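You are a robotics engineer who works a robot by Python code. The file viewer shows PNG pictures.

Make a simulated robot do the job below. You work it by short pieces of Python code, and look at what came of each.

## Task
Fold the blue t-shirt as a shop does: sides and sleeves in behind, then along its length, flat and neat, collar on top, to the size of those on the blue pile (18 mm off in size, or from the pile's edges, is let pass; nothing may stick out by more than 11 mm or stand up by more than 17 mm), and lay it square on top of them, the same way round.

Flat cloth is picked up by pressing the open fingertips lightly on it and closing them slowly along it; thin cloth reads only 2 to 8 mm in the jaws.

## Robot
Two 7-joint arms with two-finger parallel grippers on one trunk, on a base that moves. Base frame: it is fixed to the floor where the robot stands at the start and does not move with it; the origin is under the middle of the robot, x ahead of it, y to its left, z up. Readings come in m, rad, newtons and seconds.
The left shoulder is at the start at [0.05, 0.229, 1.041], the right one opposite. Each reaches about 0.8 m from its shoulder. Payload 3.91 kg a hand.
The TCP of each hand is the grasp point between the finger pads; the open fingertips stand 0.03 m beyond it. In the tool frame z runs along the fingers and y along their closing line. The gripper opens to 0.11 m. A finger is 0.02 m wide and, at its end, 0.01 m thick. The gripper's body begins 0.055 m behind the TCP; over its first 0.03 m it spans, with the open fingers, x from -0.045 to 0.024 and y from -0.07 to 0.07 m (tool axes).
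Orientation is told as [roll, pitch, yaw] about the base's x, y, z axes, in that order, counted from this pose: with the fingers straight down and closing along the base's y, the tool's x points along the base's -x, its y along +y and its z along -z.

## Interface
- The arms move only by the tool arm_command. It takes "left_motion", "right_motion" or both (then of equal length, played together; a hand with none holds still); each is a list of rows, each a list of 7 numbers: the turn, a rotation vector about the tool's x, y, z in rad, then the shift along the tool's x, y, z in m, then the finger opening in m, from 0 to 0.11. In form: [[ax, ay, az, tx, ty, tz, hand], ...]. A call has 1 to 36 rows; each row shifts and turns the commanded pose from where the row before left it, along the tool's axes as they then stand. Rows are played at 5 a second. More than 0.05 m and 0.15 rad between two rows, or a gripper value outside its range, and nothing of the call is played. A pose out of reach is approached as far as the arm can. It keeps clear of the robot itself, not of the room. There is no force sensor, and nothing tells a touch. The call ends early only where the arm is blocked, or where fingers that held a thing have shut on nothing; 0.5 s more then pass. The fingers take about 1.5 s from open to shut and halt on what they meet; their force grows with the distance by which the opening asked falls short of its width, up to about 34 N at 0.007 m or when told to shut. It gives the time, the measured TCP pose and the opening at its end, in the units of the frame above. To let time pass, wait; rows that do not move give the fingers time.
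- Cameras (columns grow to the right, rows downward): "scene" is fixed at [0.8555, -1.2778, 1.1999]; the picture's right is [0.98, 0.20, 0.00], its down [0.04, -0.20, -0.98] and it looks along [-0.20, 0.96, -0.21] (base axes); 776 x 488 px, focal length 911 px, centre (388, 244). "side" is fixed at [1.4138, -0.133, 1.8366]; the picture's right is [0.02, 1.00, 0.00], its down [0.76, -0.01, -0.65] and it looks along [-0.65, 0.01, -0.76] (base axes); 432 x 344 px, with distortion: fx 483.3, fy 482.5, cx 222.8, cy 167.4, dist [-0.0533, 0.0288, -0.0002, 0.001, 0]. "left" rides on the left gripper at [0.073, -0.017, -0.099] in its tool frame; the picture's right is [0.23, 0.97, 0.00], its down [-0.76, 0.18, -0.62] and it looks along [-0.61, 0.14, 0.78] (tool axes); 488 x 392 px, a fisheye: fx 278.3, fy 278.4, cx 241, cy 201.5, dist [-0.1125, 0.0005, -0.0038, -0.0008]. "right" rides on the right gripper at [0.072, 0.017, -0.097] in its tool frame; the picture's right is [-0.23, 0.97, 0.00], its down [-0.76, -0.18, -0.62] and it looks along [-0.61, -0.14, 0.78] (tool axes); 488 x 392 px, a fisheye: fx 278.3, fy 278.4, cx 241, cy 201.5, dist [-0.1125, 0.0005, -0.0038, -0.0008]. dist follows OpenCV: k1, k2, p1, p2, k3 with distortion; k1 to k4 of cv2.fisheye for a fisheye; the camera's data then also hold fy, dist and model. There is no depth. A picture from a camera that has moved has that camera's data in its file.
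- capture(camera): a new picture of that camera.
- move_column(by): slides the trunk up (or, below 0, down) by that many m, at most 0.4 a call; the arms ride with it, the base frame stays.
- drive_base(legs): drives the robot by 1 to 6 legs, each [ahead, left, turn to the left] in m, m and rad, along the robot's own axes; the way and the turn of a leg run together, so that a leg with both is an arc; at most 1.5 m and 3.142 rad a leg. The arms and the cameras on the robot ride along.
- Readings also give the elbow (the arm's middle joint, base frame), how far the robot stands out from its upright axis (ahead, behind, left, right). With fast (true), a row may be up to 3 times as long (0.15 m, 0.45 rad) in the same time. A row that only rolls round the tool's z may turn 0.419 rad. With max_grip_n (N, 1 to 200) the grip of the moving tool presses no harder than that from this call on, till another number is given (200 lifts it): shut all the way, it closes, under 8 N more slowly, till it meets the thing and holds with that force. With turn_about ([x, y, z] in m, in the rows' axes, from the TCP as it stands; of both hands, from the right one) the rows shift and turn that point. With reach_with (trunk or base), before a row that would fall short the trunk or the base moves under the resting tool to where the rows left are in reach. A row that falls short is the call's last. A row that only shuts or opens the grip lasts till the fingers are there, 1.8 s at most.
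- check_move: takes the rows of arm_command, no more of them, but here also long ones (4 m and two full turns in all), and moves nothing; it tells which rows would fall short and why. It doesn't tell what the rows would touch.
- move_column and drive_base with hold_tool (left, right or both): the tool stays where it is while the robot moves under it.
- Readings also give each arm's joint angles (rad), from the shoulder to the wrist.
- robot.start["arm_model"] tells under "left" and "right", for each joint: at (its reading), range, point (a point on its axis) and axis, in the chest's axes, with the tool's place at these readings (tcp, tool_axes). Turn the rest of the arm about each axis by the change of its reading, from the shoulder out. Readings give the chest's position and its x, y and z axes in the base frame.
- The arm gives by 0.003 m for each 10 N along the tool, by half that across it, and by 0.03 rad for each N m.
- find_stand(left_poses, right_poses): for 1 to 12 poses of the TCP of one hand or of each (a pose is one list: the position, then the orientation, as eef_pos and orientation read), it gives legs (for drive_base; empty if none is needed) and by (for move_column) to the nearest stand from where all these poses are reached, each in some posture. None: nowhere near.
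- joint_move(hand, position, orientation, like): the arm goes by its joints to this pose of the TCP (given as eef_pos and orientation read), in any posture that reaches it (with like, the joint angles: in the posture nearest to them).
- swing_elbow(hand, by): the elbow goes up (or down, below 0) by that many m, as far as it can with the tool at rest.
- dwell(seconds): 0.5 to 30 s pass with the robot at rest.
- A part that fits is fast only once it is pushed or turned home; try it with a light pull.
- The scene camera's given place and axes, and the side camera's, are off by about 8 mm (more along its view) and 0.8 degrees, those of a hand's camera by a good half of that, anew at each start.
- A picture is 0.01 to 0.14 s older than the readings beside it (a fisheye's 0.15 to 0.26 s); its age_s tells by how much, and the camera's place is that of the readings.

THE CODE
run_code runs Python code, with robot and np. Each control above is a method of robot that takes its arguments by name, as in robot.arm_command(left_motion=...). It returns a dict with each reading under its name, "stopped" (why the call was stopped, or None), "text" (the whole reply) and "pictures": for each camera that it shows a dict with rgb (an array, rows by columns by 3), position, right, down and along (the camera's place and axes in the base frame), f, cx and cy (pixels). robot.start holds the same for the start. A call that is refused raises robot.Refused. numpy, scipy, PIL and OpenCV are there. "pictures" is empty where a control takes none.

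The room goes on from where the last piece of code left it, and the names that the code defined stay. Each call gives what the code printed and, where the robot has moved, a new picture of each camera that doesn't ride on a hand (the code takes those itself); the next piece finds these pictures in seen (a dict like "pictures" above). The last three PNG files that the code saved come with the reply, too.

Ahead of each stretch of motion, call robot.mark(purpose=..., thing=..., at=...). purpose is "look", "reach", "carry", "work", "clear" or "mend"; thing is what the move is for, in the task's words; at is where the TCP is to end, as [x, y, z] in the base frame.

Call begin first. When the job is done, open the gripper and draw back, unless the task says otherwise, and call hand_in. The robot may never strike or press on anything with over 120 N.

Request:
begin()

```text
The code runs in /workdir/runs/start0.
clock: 0.0
left_eef_pos: [0.4748, 0.0746, 1.0398]
left_orientation: [0.007, 0.007, 0.0]
left_grip_width: 0.1099
left_joint angles: [2.103, 0.358, -1.744, 1.407, -1.084, 1.684, -2.112]
left_elbow: [0.308, 0.3191, 1.189]
right_eef_pos: [0.3714, -0.3049, 1.121]
right_orientation: [0.002, 0.008, 0.0]
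right_grip_width: 0.1099
right_joint angles: [-0.25, 2.299, 0.691, 1.724, -0.805, 1.745, -2.569]
right_elbow: [0.1182, -0.4519, 1.247]
trunk travel left (down, up): [-0.261, 0.242]
robot x, y, heading: [0.0032, -0.0021, -0.004]
stands out: [0.52, 0.3, 0.39, 0.53]
chest position: [-0.0, 0.0, 1.0414]
chest axes: [[1.0, 0.0, 0.0], [0.0, 1.0, 0.0], [0.0, 0.0, 1.0]]
at 0 s; pictures: scene, side
```

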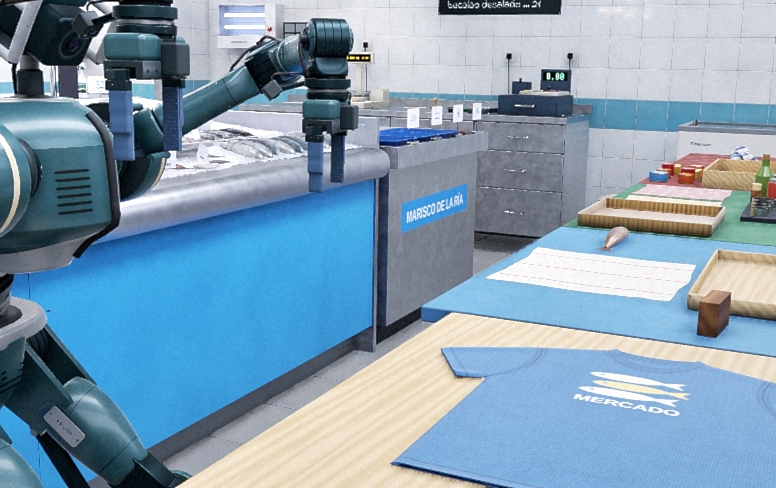

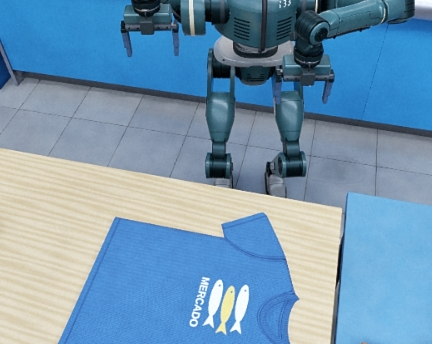

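```python
from PIL import Image
import cv2, json
print(robot.start.keys())
for k,v in robot.start.items():
    if k not in('pictures','text'): print(k, v)
for c in ['left','right']:
    r=robot.capture(camera=c)
    p=r['pictures'][c]
    print({k:v for k,v in p.items() if k!='rgb'})
    Image.fromarray(p['rgb']).resize((976,784),Image.LANCZOS).save(c+'.png')
for c,p in robot.start['pictures'].items():
    print(c,{k:v for k,v in p.items() if k!='rgb'})
```

```text
dict_keys(['stopped', 'text', 'clock', 'left_eef_pos', 'left_orientation', 'left_grip_width', 'left_joint angles', 'left_elbow', 'right_eef_pos', 'right_orientation', 'right_grip_width', 'right_joint angles', 'right_elbow', 'trunk travel left (down, up)', 'robot x, y, heading', 'stands out', 'chest position', 'chest axes', 'pictures', 'arm_model'])
stopped None
clock 0.0
left_eef_pos [0.4748, 0.0746, 1.0398]
left_orientation [0.007, 0.007, 0.0]
left_grip_width 0.1099
left_joint angles [2.103, 0.358, -1.744, 1.407, -1.084, 1.684, -2.112]
left_elbow [0.308, 0.3191, 1.189]
right_eef_pos [0.3714, -0.3049, 1.121]
right_orientation [0.002, 0.008, 0.0]
right_grip_width 0.1099
right_joint angles [-0.25, 2.299, 0.691, 1.724, -0.805, 1.745, -2.569]
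right_elbow [0.1182, -0.4519, 1.247]
trunk travel left (down, up) [-0.261, 0.242]
robot x, y, heading [0.0032, -0.0021, -0.004]
stands out [0.52, 0.3, 0.39, 0.53]
chest position [-0.0, 0.0, 1.0414]
chest axes [[1.0, 0.0, 0.0], [0.0, 1.0, 0.0], [0.0, 0.0, 1.0]]
arm_model {'left': {'at': [2.10242, 0.35849, -1.74358, 1.40604, -1.08315, 1.68407, -2.11255], 'range': [[-1.15192, 2.96706], [-0.40143, 2.56563], [-2.56563, 2.56563], [0.03491, 2.51327], [-2.86234, 2.86234], [-2.00713, 2.00713], [-3.00197, 3.00197]], 'point': [[0.05, 0.1646, 0.0], [0.05, 0.229, 0.0], [0.1251, 0.2616, 0.0441], [0.3079, 0.3193, 0.1477], [0.3718, 0.2474, 0.167], [0.4763, 0.0735, 0.1883], [0.4759, 0.0739, 0.1333]], 'axis': [[0.0, -1.0, 0.0], [-0.5069, 0.0, 0.862], [-0.8072, -0.3509, -0.4747], [0.4474, 0.161, -0.8797], [-0.5123, 0.8524, -0.1045], [0.8573, 0.5149, -0.0024], [0.0066, -0.0062, 1.0]], 'slides': [False, False, False, False, False, False, False], 'tcp': [0.475, 0.0747, -0.0017], 'tool_axes': [[-1.0, 0.0009, 0.0066], [0.0009, 1.0, 0.0062], [-0.0066, 0.0062, -1.0]]}, 'right': {'at': [-0.25011, 2.2993, 0.69167, 1.72421, -0.80529, 1.74585, -2.56912], 'range': [[-1.15192, 2.96706], [-0.40143, 2.56563], [-2.56563, 2.56563], [0.03491, 2.51327], [-2.86234, 2.86234], [-2.00713, 2.00713], [-3.00197, 3.00197]], 'point': [[0.05, -0.1646, 0.0], [0.05, -0.229, 0.0], [0.0653, -0.2984, 0.06], [0.1184, -0.4518, 0.2054], [0.2038, -0.414, 0.2351], [0.3729, -0.3052, 0.2695], [0.3724, -0.3051, 0.2145]], 'axis': [[0.0, -1.0, 0.0], [-0.9689, 0.0, 0.2476], [0.1648, -0.7462, 0.645], [-0.4757, 0.5127, 0.7147], [0.8287, 0.5337, 0.1686], [-0.5423, 0.8402, 0.0058], [-0.0079, 0.0018, -1.0]], 'slides': [False, False, False, False, False, False, False], 'tcp': [0.3714, -0.3048, 0.0795], 'tool_axes': [[-1.0, -0.0008, 0.0079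], [-0.0008, 1.0, 0.0019], [-0.0079, 0.0018, -1.0]]}}
{'position': array([0.4018, 0.0578, 1.1391]), 'right': array([-0.2247,  0.9744,  0.0085]), 'down': array([0.7659, 0.1713, 0.6198]), 'along': array([ 0.6024,  0.1458, -0.7847]), 'f': 278.3, 'cx': 241.0, 'cy': 201.5, 'fy': 278.4, 'dist': array([-0.1125,  0.0005, -0.0038, -0.0008]), 'model': 'fisheye', 'age_s': 0.172}
{'position': array([ 0.2993, -0.2883,  1.2198]), 'right': array([0.2277, 0.9737, 0.0013]), 'down': array([ 0.7663, -0.18  ,  0.6168]), 'along': array([ 0.6007, -0.1394, -0.7872]), 'f': 278.3, 'cx': 241.0, 'cy': 201.5, 'fy': 278.4, 'dist': array([-0.1125,  0.0005, -0.0038, -0.0008]), 'model': 'fisheye', 'age_s': 0.197}
scene {'position': array([ 0.8555, -1.2778,  1.1999]), 'right': array([0.9795, 0.2014, 0.    ]), 'down': array([ 0.0416, -0.2021, -0.9785]), 'along': array([-0.1971,  0.9584, -0.2064]), 'f': 910.6, 'cx': 388.0, 'cy': 244.0, 'age_s': 0.102}
right {'position': array([ 0.2993, -0.2883,  1.2198]), 'right': array([0.2277, 0.9737, 0.0013]), 'down': array([ 0.7663, -0.18  ,  0.6168]), 'along': array([ 0.6007, -0.1394, -0.7872]), 'f': 278.3, 'cx': 241.0, 'cy': 201.5, 'fy': 278.4, 'dist': array([-0.1125,  0.0005, -0.0038, -0.0008]), 'model': 'fisheye', 'age_s': 0.197}
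left {'position': array([0.4018, 0.0578, 1.1391]), 'right': array([-0.2247,  0.9744,  0.0085]), 'down': array([0.7659, 0.1713, 0.6198]), 'along': array([ 0.6024,  0.1458, -0.7847]), 'f': 278.3, 'cx': 241.0, 'cy': 201.5, 'fy': 278.4, 'dist': array([-0.1125,  0.0005, -0.0038, -0.0008]), 'model': 'fisheye', 'age_s': 0.172}
side {'position': array([ 1.4138, -0.133 ,  1.8366]), 'right': array([0.019 , 0.9998, 0.    ]), 'down': array([ 0.7583, -0.0144, -0.6517]), 'along': array([-0.6516,  0.0124, -0.7585]), 'f': 483.3, 'cx': 222.8, 'cy': 167.4, 'fy': 482.5, 'dist': array([-0.0533,  0.0288, -0.0002,  0.001 ,  0.    ]), 'model': 'radial', 'age_s': 0.11}
at 0 s; pictures: left.png, right.png
```

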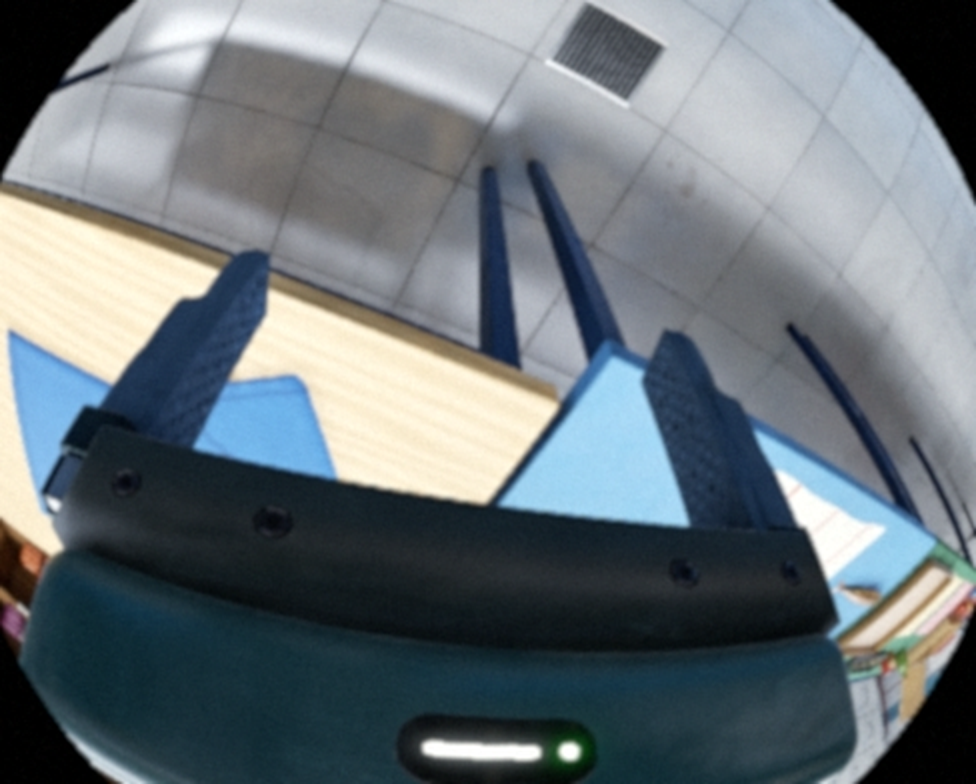

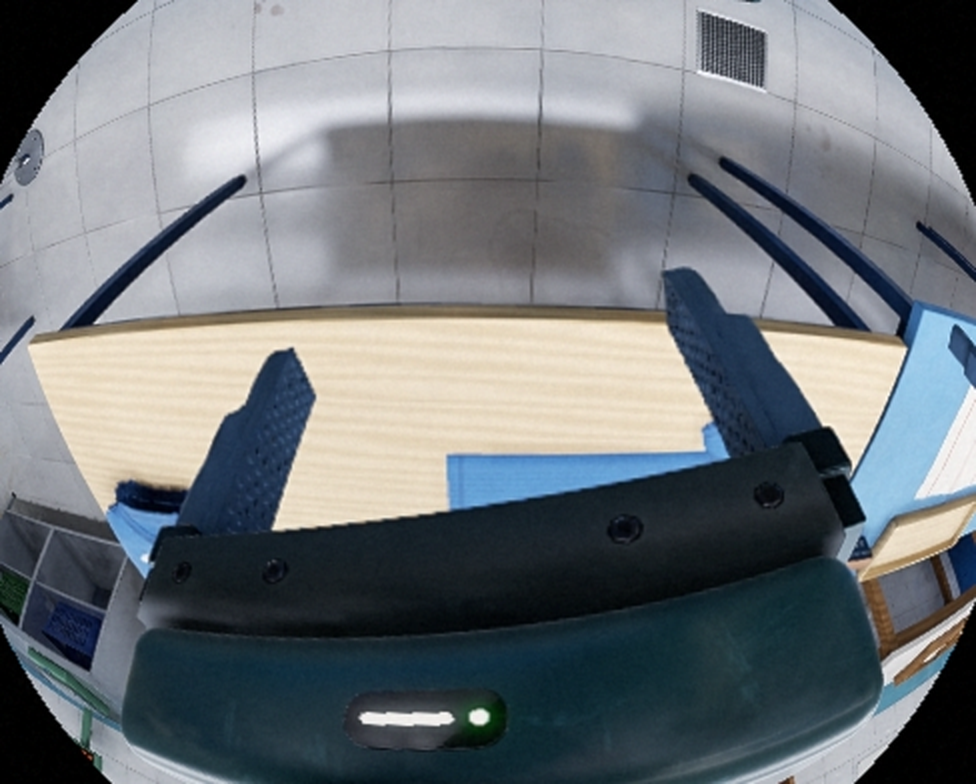

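```python
from scipy.spatial.transform import Rotation as Rot
def ray(p,uv):
    uv=np.atleast_2d(np.array(uv,float))
    K=np.array([[p['f'],0,p['cx']],[0,p.get('fy',p['f']),p['cy']],[0,0,1]])
    m=p.get('model')
    if m=='fisheye':
        n=cv2.fisheye.undistortPoints(uv.reshape(-1,1,2),K,np.array(p['dist'])).reshape(-1,2)
    elif m=='radial':
        n=cv2.undistortPoints(uv.reshape(-1,1,2),K,np.array(p['dist'])).reshape(-1,2)
    else:
        n=(uv-[p['cx'],p['cy']])/p['f']
    d=n[:,:1]*p['right']+n[:,1:]*p['down']+p['along']
    return d/np.linalg.norm(d,axis=1,keepdims=True)
def proj(p,X):
    X=np.array(X,float); sh=X.shape[:-1]
    d=X.reshape(-1,3)-p['position']
    x=d@p['right'];y=d@p['down'];z=d@p['along']
    m=p.get('model')
    if m=='fisheye':
        r=np.hypot(x,y)+1e-12; th=np.arctan2(r,z); k=p['dist']
        td=th*(1+k[0]*th**2+k[1]*th**4+k[2]*th**6+k[3]*th**8)
        a=x/r*td;b=y/r*td
        bad=th>1.35
    else:
        bad=z<0.01
        z=np.where(bad,1,z)
        a=x/z;b=y/z
        if m=='radial':
            k1,k2,p1,p2,k3=p['dist'];r2=a*a+b*b
            s=1+k1*r2+k2*r2*r2+k3*r2**3
            a,b=a*s+2*p1*a*b+p2*(r2+2*a*a), b*s+p1*(r2+2*b*b)+2*p2*a*b
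    u=p['f']*a+p['cx'];v=p.get('fy',p['f'])*b+p['cy']
    u=np.where(bad,-1e4,u)
    return np.stack([u,v],-1).reshape(sh+(2,))
def onz(p,uv,z):
    d=ray(p,uv); t=(z-p['position'][2])/d[:,2]
    return p['position']+d*t[:,None]
def tri(obs):
    A=np.zeros((3,3));b=np.zeros(3)
    for p,uv in obs:
        d=ray(p,uv)[0];M=np.eye(3)-np.outer(d,d);A+=M;b+=M@p['position']
    X=np.linalg.solve(A,b)
    return X,[np.round(proj(p,X)-uv,1) for p,uv in obs]
def crop(p,x0,y0,x1,y1,s,name):
    im=Image.fromarray(p['rgb'][y0:y1,x0:x1]).resize(((x1-x0)*s,(y1-y0)*s),Image.BICUBIC);im.save(name)
P0=dict(robot.start['pictures'])
S=P0['scene'];D=P0['side'];Rr=P0['right'];L=P0['left']
for nm,o in dict(hem=[(S,(391,463)),(D,(115.5,217)),(Rr,(223.5,227.5))],
  slv=[(S,(441,348)),(D,(264,212)),(L,(149,188))],
  slv2=[(S,(456,376)),(D,(222,224)),(Rr,(352,212.5))],
  tc=[(S,(451,313)),(D,(342,208)),(Rr,(453,173)),(L,(279,200))]).items():
    print(nm,tri(o))
crop(S,376,290,776,488,3,'a.png');crop(D,0,140,432,344,3,'b.png');crop(Rr,0,140,200,340,5,'c.png')
```

```text
hem (array([ 0.6819914 , -0.41086552,  0.78597291]), [array([ 1.5, -5.7]), array([-3.2,  1. ]), array([ 2.1, -3.5])])
slv (array([ 0.67467027, -0.02028656,  0.78502642]), [array([-0.7, -4.9]), array([-4. ,  1.8]), array([ 5.4, -1.2])])
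slv2 (array([ 0.71173622, -0.12848913,  0.78331519]), [array([-0.1, -5.1]), array([-2.6,  2.5]), array([ 1.5, -2.8])])
tc (array([0.66361073, 0.1920578 , 0.77709687]), [array([ 1.2, -4.5]), array([-3.7,  2.8]), array([ 0.2, -2.5]), array([3.2, 1. ])])
at 0 s; pictures: a.png, b.png, c.png
```

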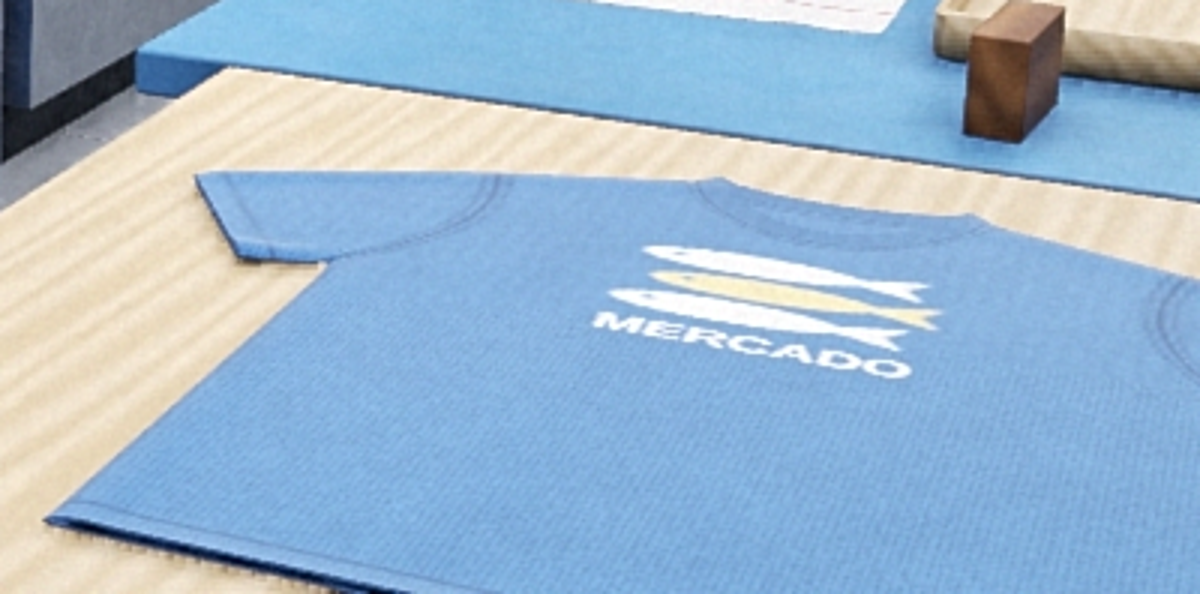

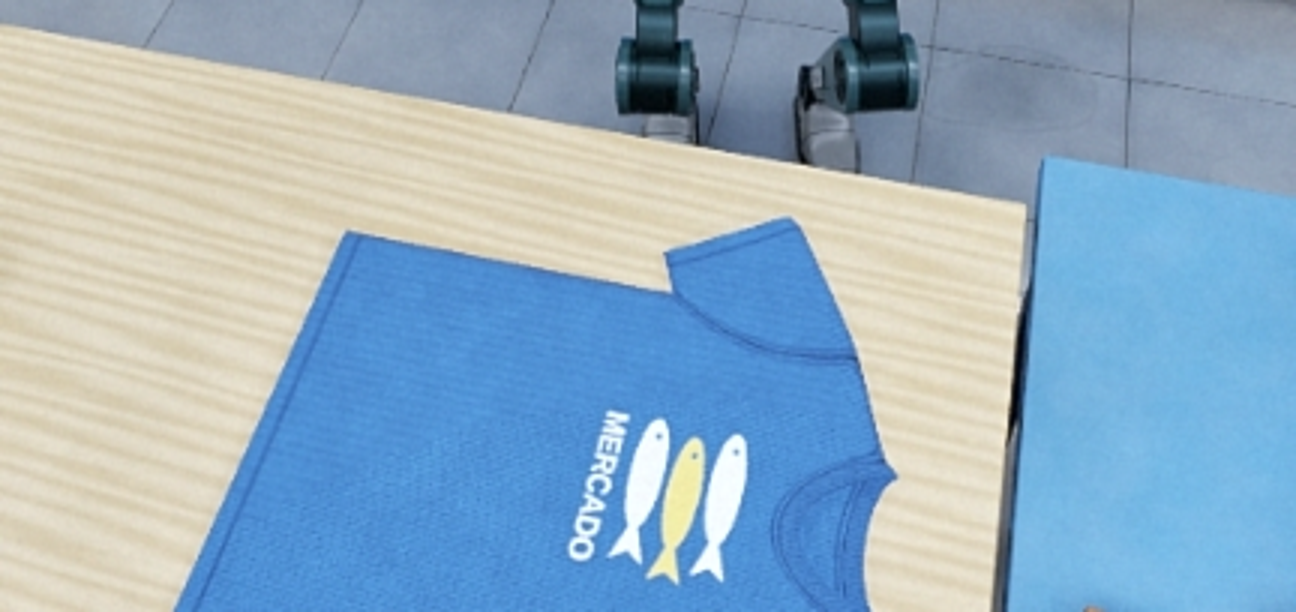

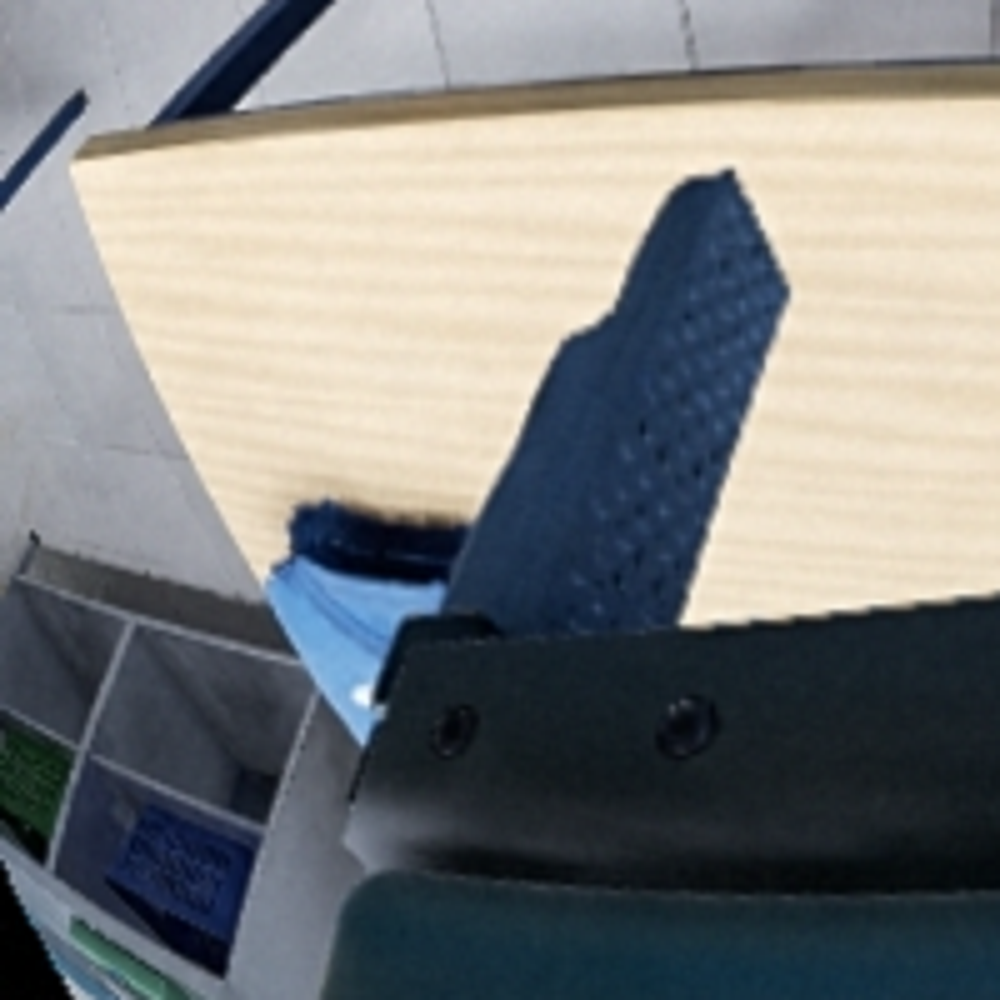

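```python
def ortho(p,z,xr,yr,res=0.002,grid=0.1,name=None,fr=None):
    # image: up = +x, right = -y (fr: optional frame (origin, ex, ey))
    xs=np.arange(xr[1],xr[0],-res);ys=np.arange(yr[1],yr[0],-res)
    XX,YY=np.meshgrid(xs,ys,indexing='ij')
    if fr is not None:
        o,ex,ey=fr
        W=np.stack([o[0]+XX*ex[0]+YY*ey[0],o[1]+XX*ex[1]+YY*ey[1],np.full_like(XX,z)],-1)
    else: W=np.stack([XX,YY,np.full_like(XX,z)],-1)
    uv=proj(p,W).astype(np.float32)
    im=cv2.remap(p['rgb'],uv[...,0],uv[...,1],cv2.INTER_CUBIC)
    im=np.ascontiguousarray(im)
    if grid:
        ov=im.copy()
        for x in np.arange(np.ceil(xr[0]/grid)*grid,xr[1],grid):
            r=int(round((xr[1]-x)/res));cv2.line(ov,(0,r),(im.shape[1],r),(255,0,0),1);cv2.putText(im,'%.2f'%x,(2,r-2),0,0.4,(255,0,0),1);cv2.putText(ov,'%.2f'%x,(2,r-2),0,0.4,(255,0,0),1)
        for y in np.arange(np.ceil(yr[0]/grid)*grid,yr[1],grid):
            c=int(round((yr[1]-y)/res));cv2.line(ov,(c,0),(c,im.shape[0]),(255,0,0),1);cv2.putText(im,'%.2f'%y,(c+2,12),0,0.4,(255,0,0),1);cv2.putText(ov,'%.2f'%y,(c+2,12),0,0.4,(255,0,0),1)
        im=cv2.addWeighted(im,0.65,ov,0.35,0)
    if name: Image.fromarray(im).save(name)
    return im
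ortho(D,0.78,(0.2,1.6),(-1.5,0.5),name='a.png');ortho(Rr,0.78,(0.2,1.6),(-1.5,0.5),name='b.png');ortho(S,0.78,(0.2,1.6),(-1.5,0.5),name='c.png')
```

```text
at 0 s; pictures: a.png, b.png, c.png
```

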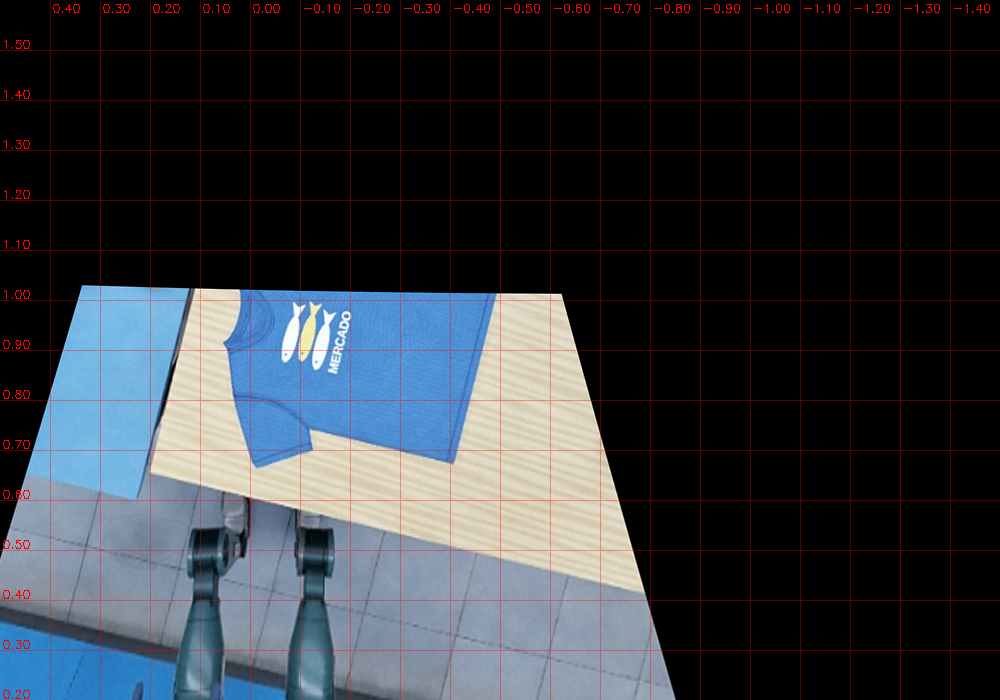

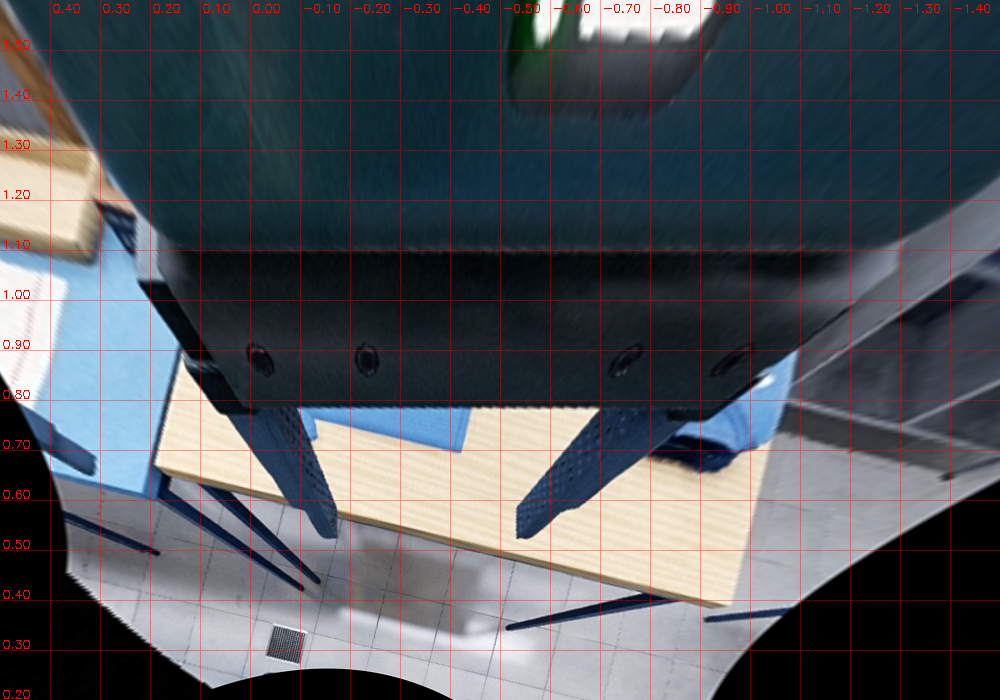

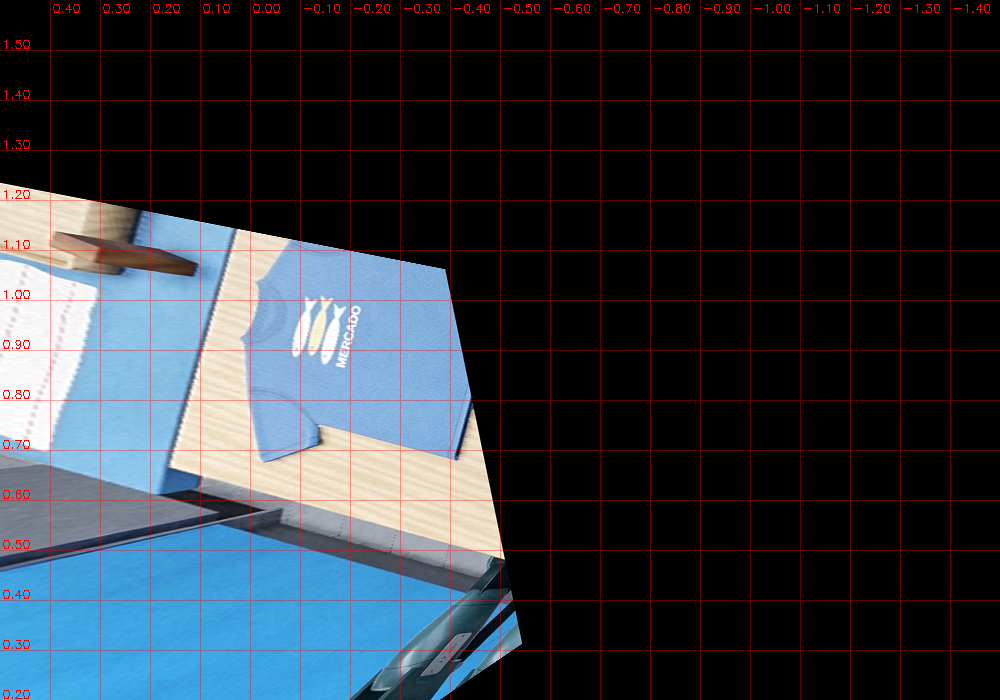

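```python
def ony(p,uv,y):
    d=ray(p,uv); t=(y-p['position'][1])/d[:,1]
    return p['position']+d*t[:,None]
for uv in [(120,190),(115,225),(46,315),(95,385),(150,460),(190,480),(85,260)]:
    print(uv,ony(S,uv,0.0).round(3),ony(S,uv,-0.1).round(3))
print(onz(D,[(342,208),(0,149),(115.5,217),(59,344),(264,212),(222,224),(224,237.5),(298.5,299),(286,260)],0.78).round(3))
print(onz(Rr,[(453,173),(14.5,171.5),(58,252),(60,241)],0.78).round(3))
crop(S,0,0,300,488,2,'a.png');crop(D,100,0,432,220,3,'b.png')
```

```text
(120, 190) [[0.171 0.    0.992]] [[ 0.225 -0.1    1.008]]
(115, 225) [[0.159 0.    0.936]] [[ 0.214 -0.1    0.957]]
(46, 315) [[0.028 0.    0.783]] [[ 0.092 -0.1    0.816]]
(95, 385) [[0.106 0.    0.67 ]] [[ 0.165 -0.1    0.711]]
(150, 460) [[0.195 0.    0.547]] [[ 0.247 -0.1    0.598]]
(190, 480) [[0.264 0.    0.518]] [[ 0.31  -0.1    0.572]]
(85, 260) [[0.104 0.    0.878]] [[ 0.163 -0.1    0.903]]
[[ 0.657  0.203  0.78 ]
 [ 0.42  -0.786  0.78 ]
 [ 0.675 -0.404  0.78 ]
 [ 1.015 -0.488  0.78 ]
 [ 0.666 -0.009  0.78 ]
 [ 0.702 -0.122  0.78 ]
 [ 0.744 -0.117  0.78 ]
 [ 0.917  0.054  0.78 ]
 [ 0.812  0.035  0.78 ]]
[[ 0.669  0.19   0.78 ]
 [ 0.39  -0.95   0.78 ]
 [ 0.701 -0.982  0.78 ]
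 [ 0.657 -0.927  0.78 ]]
at 0 s; pictures: a.png, b.png
```

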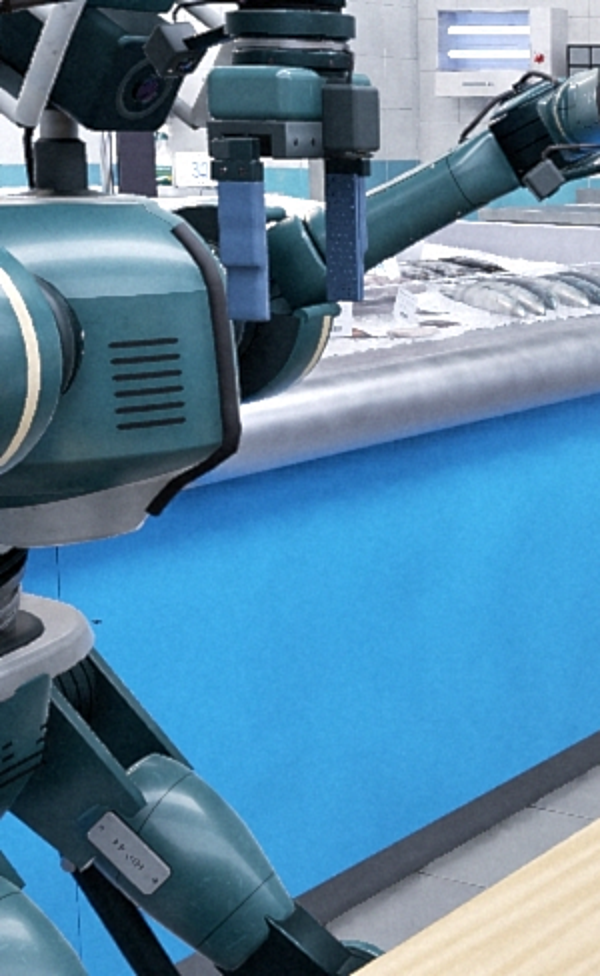

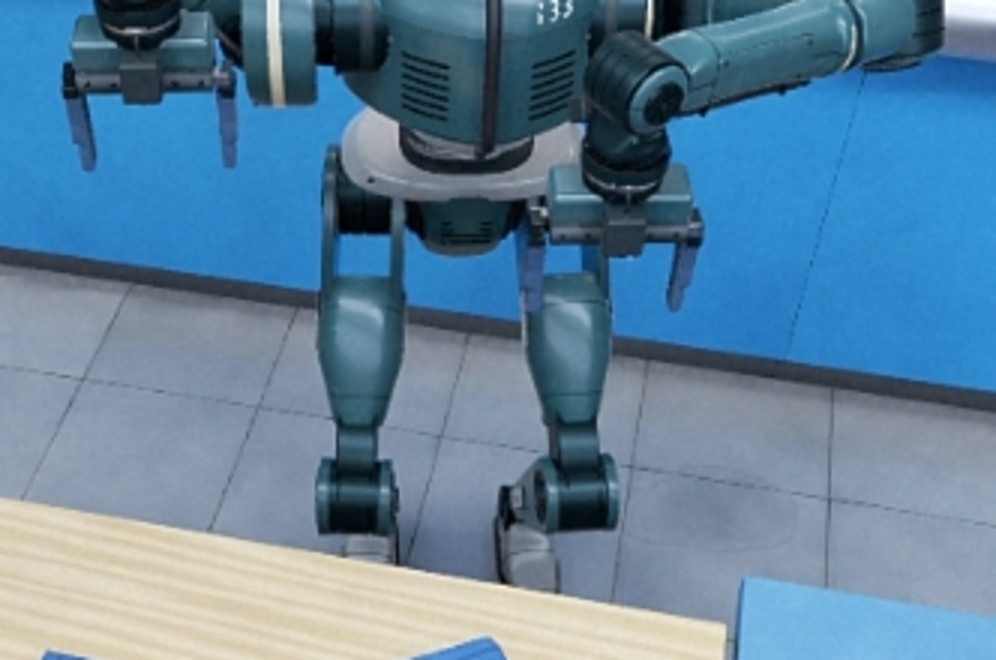

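```python
TH=np.radians(-13.6)
eu=np.array([np.cos(TH),np.sin(TH),0]);ev=np.array([-np.sin(TH),np.cos(TH),0]);ez=np.array([0,0,1.])
RT=np.stack([eu,ev,ez],1)
def W(p): return np.array(p,float)@RT.T     # table frame -> base frame
def T(p): return np.array(p,float)@RT       # base frame -> table frame
FR=((0,0),eu,ev)
R0=np.diag([-1.,1,-1])
def Rof(o): return Rot.from_euler('xyz',o).as_matrix()@R0
def oof(R): return Rot.from_matrix(R@R0).as_euler('xyz')
ST=dict(robot.start)
def upd(r,show=True):
    global ST
    ST=r
    if show: status()
    return r
def status():
    r=ST
    print('t',r['clock'],'stopped',r['stopped'],'base',T(list(r['robot x, y, heading'][:2])+[0])[:2].round(4),round(r['robot x, y, heading'][2]-TH,4),'chest',T(r['chest position']).round(4))
    for h in('left','right'):
        print(' ',h,T(r[h+'_eef_pos']).round(4),np.degrees(oof(RT.T@Rof(r[h+'_orientation']))).round(1),'grip',r[h+'_grip_width'],'q',r[h+'_joint angles'],'elb',T(r[h+'_elbow']).round(3))
PICS={}
def snap(tag,cams=('left','right')):
    out={}
    for c in cams:
        r=robot.capture(camera=c);out[c]=r['pictures'][c]
    PICS.setdefault(tag,{}).update(out);PICS[tag]['st']={k:v for k,v in r.items() if k!='pictures'}
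    return PICS[tag]
PICS['start']=P0
def big(p,name,s=2,flip=False):
    im=p['rgb'][::-1,::-1] if flip else p['rgb']
    Image.fromarray(im).resize((im.shape[1]*s,im.shape[0]*s),Image.BICUBIC).save(name)
robot.mark(purpose='reach',thing='the blue t-shirt',at=W([0.43+0.372,-0.303,1.121]).tolist())
r=upd(robot.drive_base(legs=[[0.425,-0.05,TH+0.004]]))
print(r['text'])
q=snap('stand',('left','right','side','scene'))
big(q['left'],'a.png');big(q['right'],'b.png')
ortho(q['right'],0.78,(0.5,1.5),(-1.0,0.5),res=0.0015,name='c.png',fr=FR)
```

```text
t 3.0 stopped None base [0.452  0.0054] -0.0006 chest [0.4501 0.0046 1.0414]
  left [0.9252 0.0784 1.0394] [ 0.4  0.4 -0.2] grip 0.1099 q [2.103, 0.358, -1.744, 1.407, -1.084, 1.684, -2.112] elb [0.758 0.323 1.189]
  right [ 0.8211 -0.301   1.1208] [ 0.1  0.5 -0.1] grip 0.1099 q [-0.25, 2.3, 0.691, 1.724, -0.805, 1.745, -2.569] elb [ 0.567 -0.447  1.247]
clock: 3.0
left_eef_pos: [0.9177, -0.1414, 1.0394]
left_orientation: [0.007, 0.007, -0.241]
left_grip_width: 0.1099
left_joint angles: [2.103, 0.358, -1.744, 1.407, -1.084, 1.684, -2.112]
left_elbow: [0.8129, 0.1359, 1.189]
right_eef_pos: [0.7273, -0.4856, 1.1208]
right_orientation: [0.002, 0.009, -0.239]
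right_grip_width: 0.1099
right_joint angles: [-0.25, 2.3, 0.691, 1.724, -0.805, 1.745, -2.569]
right_elbow: [0.446, -0.568, 1.2469]
trunk travel left (down, up): [-0.261, 0.242]
robot x, y, heading: [0.4406, -0.101, -0.238]
stands out: [0.52, 0.3, 0.39, 0.53]
chest position: [0.4386, -0.1014, 1.0414]
chest axes: [[0.9715, -0.237, -0.0002], [0.237, 0.9715, 0.0001], [0.0002, -0.0001, 1.0]]
at 3 s; pictures: scene, side, a.png, b.png, c.png
```

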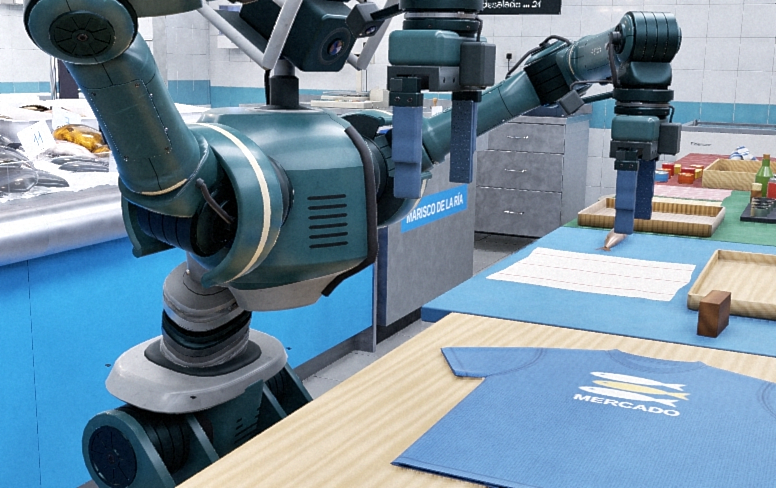

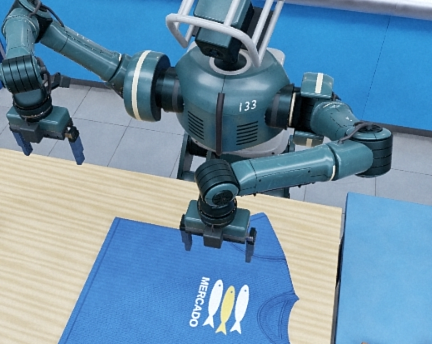

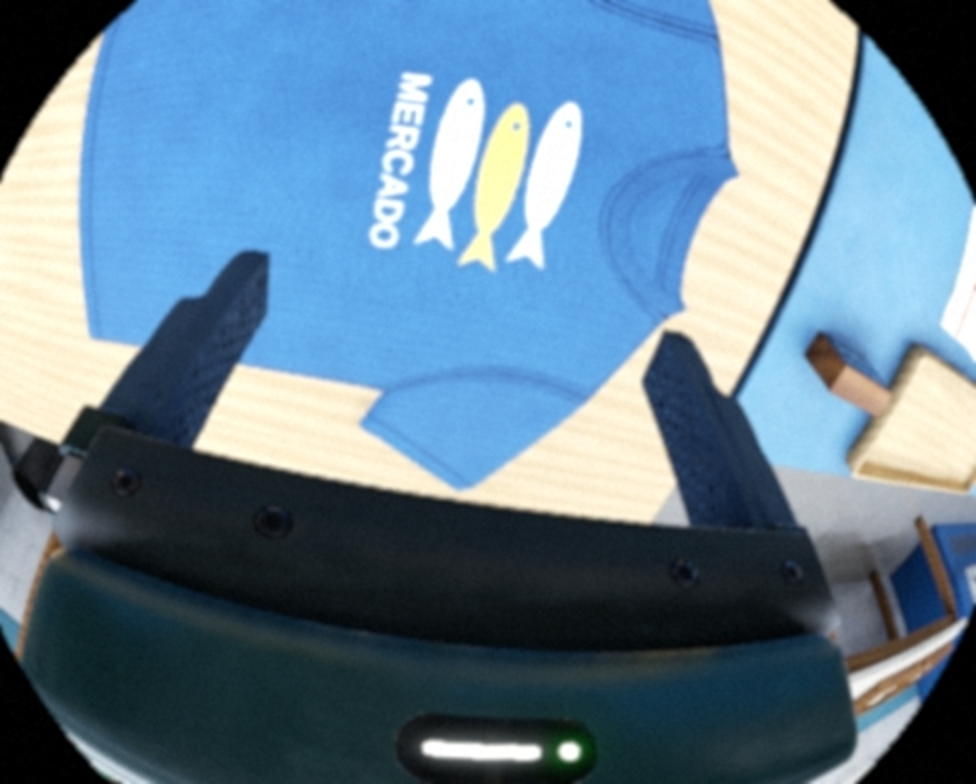

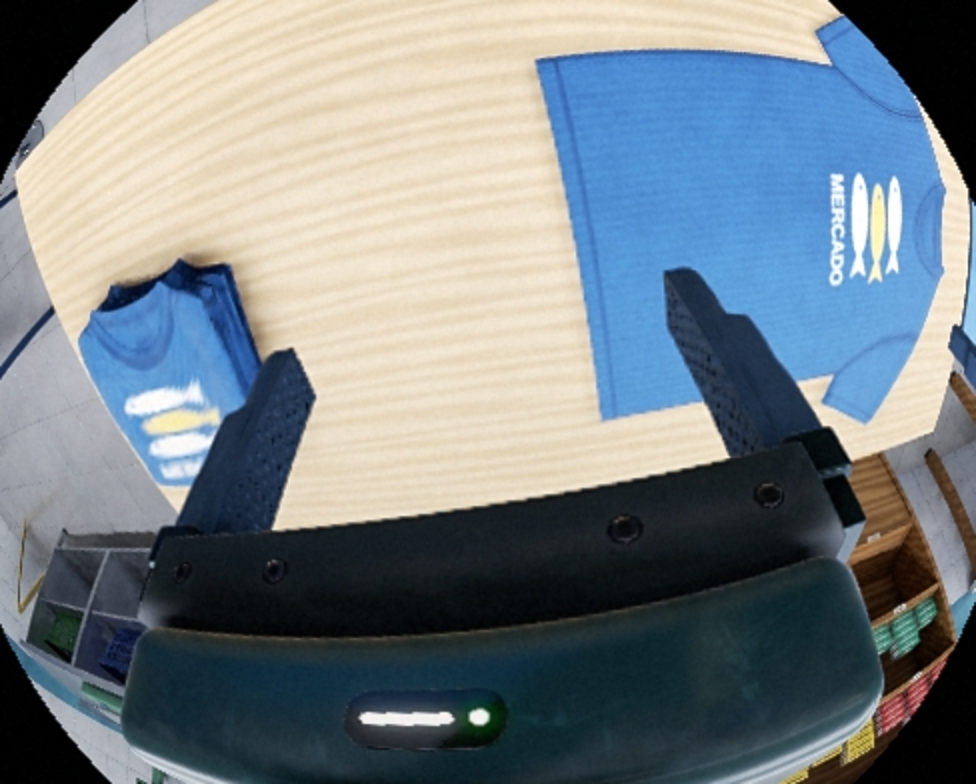

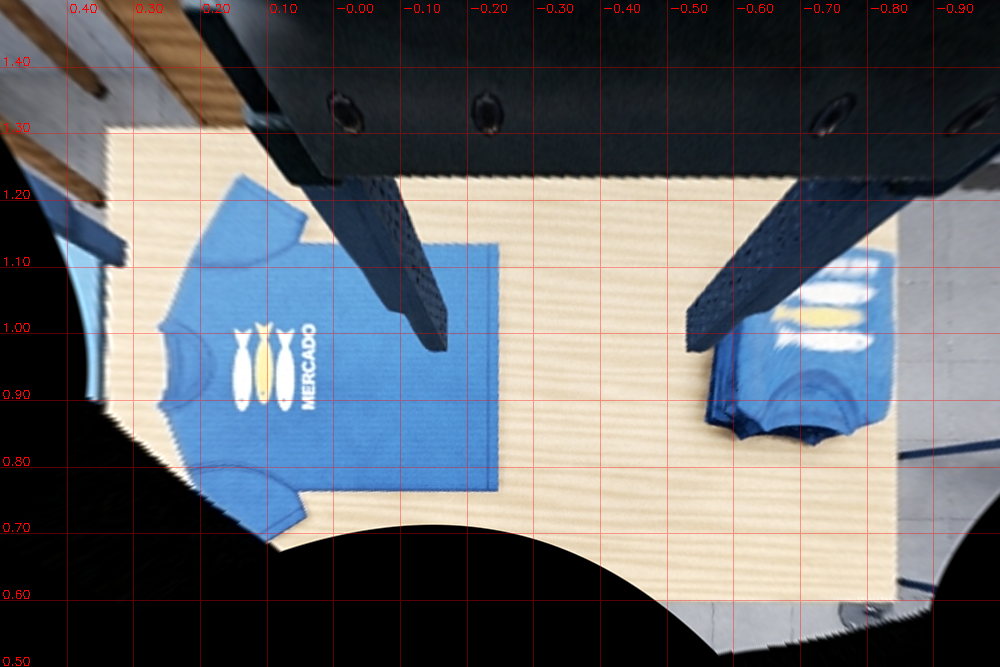

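```python
def cropg(p,x0,y0,x1,y1,s,name,step=10):
    im=np.array(Image.fromarray(p['rgb'][y0:y1,x0:x1]).resize(((x1-x0)*s,(y1-y0)*s),Image.BICUBIC))
    for x in range((x0//step+1)*step,x1,step):
        c=int((x-x0+0.5)*s);cv2.line(im,(c,0),(c,6),(255,0,0),1)
        if x%(2*step)==0: cv2.putText(im,str(x),(c-10,18),0,0.4,(255,0,0),1)
    for y in range((y0//step+1)*step,y1,step):
        c=int((y-y0+0.5)*s);cv2.line(im,(0,c),(6,c),(255,0,0),1)
        if y%(2*step)==0: cv2.putText(im,str(y),(8,c+4),0,0.4,(255,0,0),1)
    Image.fromarray(im).save(name)
q=PICS['stand']
cropg(q['right'],20,110,160,260,7,'a.png')
ortho(q['left'],0.78,(0.62,1.34),(-0.3,0.38),res=0.0008,name='b.png',fr=FR,grid=0.05)
ortho(q['right'],0.78,(0.62,1.34),(-0.3,0.38),res=0.0008,name='c.png',fr=FR,grid=0.05)
```

```text
at 3 s; pictures: a.png, b.png, c.png
```

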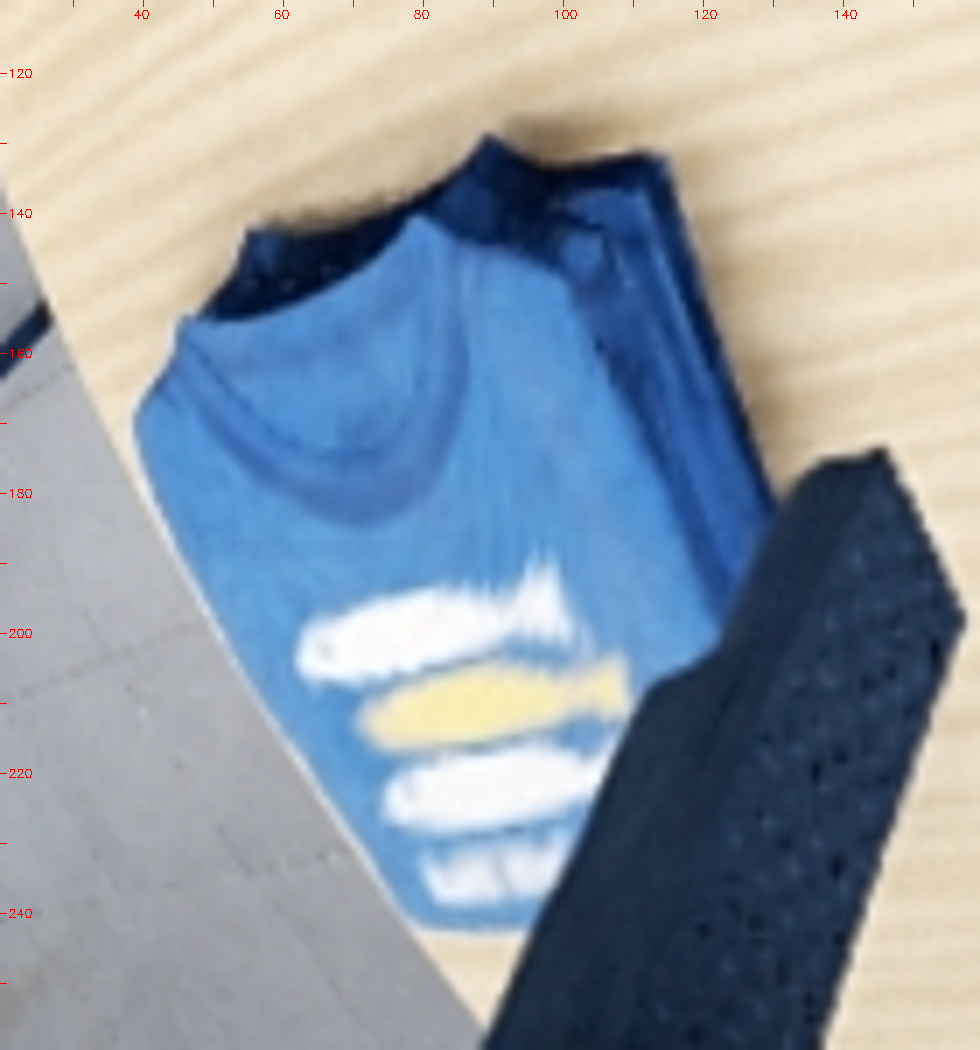

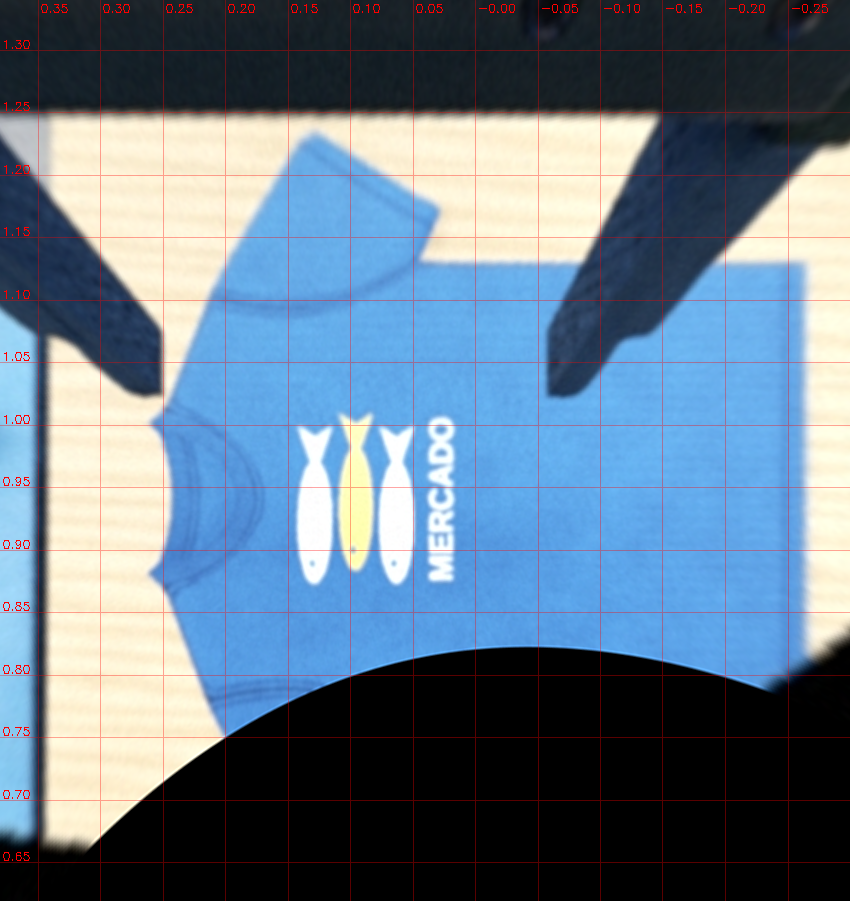

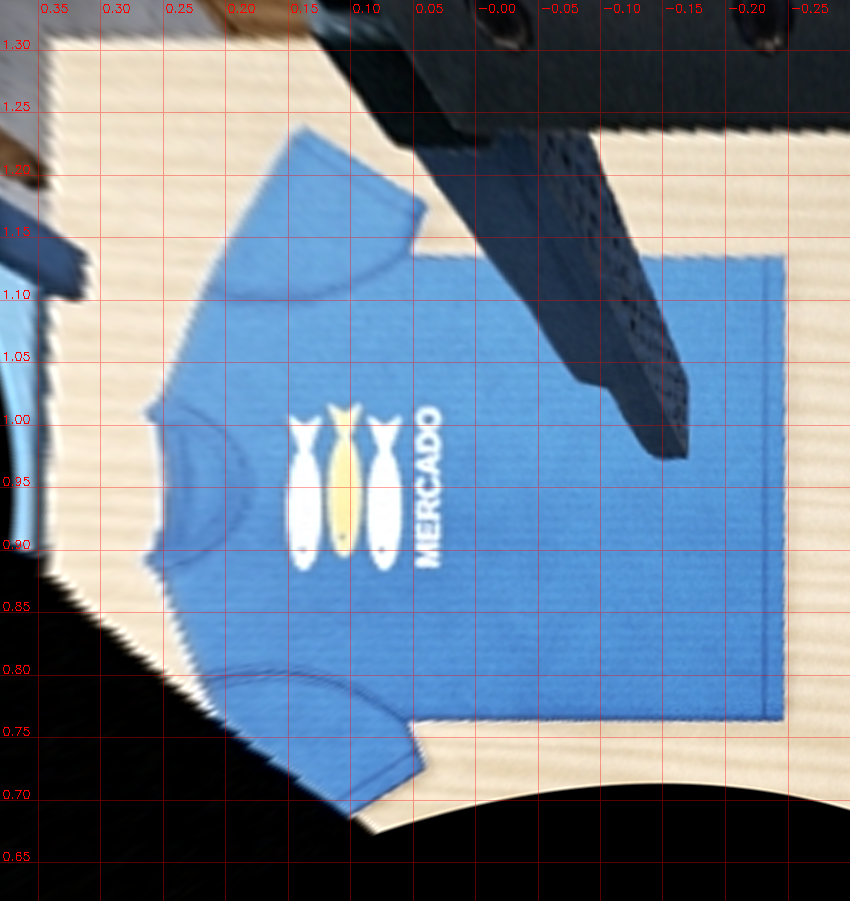

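```python
ortho(D,0.78,(0.55,1.34),(-0.3,0.38),res=0.0008,name='a.png',fr=FR,grid=0)
ortho(S,0.78,(0.55,1.34),(-0.3,0.38),res=0.0008,name='b.png',fr=FR,grid=0)
i1=ortho(Rr,0.78,(0.55,0.85),(-0.9,0.4),res=0.001,fr=FR,grid=0)
i2=ortho(L,0.78,(0.55,0.85),(-0.9,0.4),res=0.001,fr=FR,grid=0)
i3=ortho(q['right'],0.78,(0.55,0.85),(-0.9,0.4),res=0.001,fr=FR,grid=0)
print(i1.shape)
Image.fromarray(np.vstack([i1[:300],i2[:300],i3[:300]])).save('c.png')
```

```text
(300, 1300, 3)
at 3 s; pictures: a.png, b.png, c.png
```

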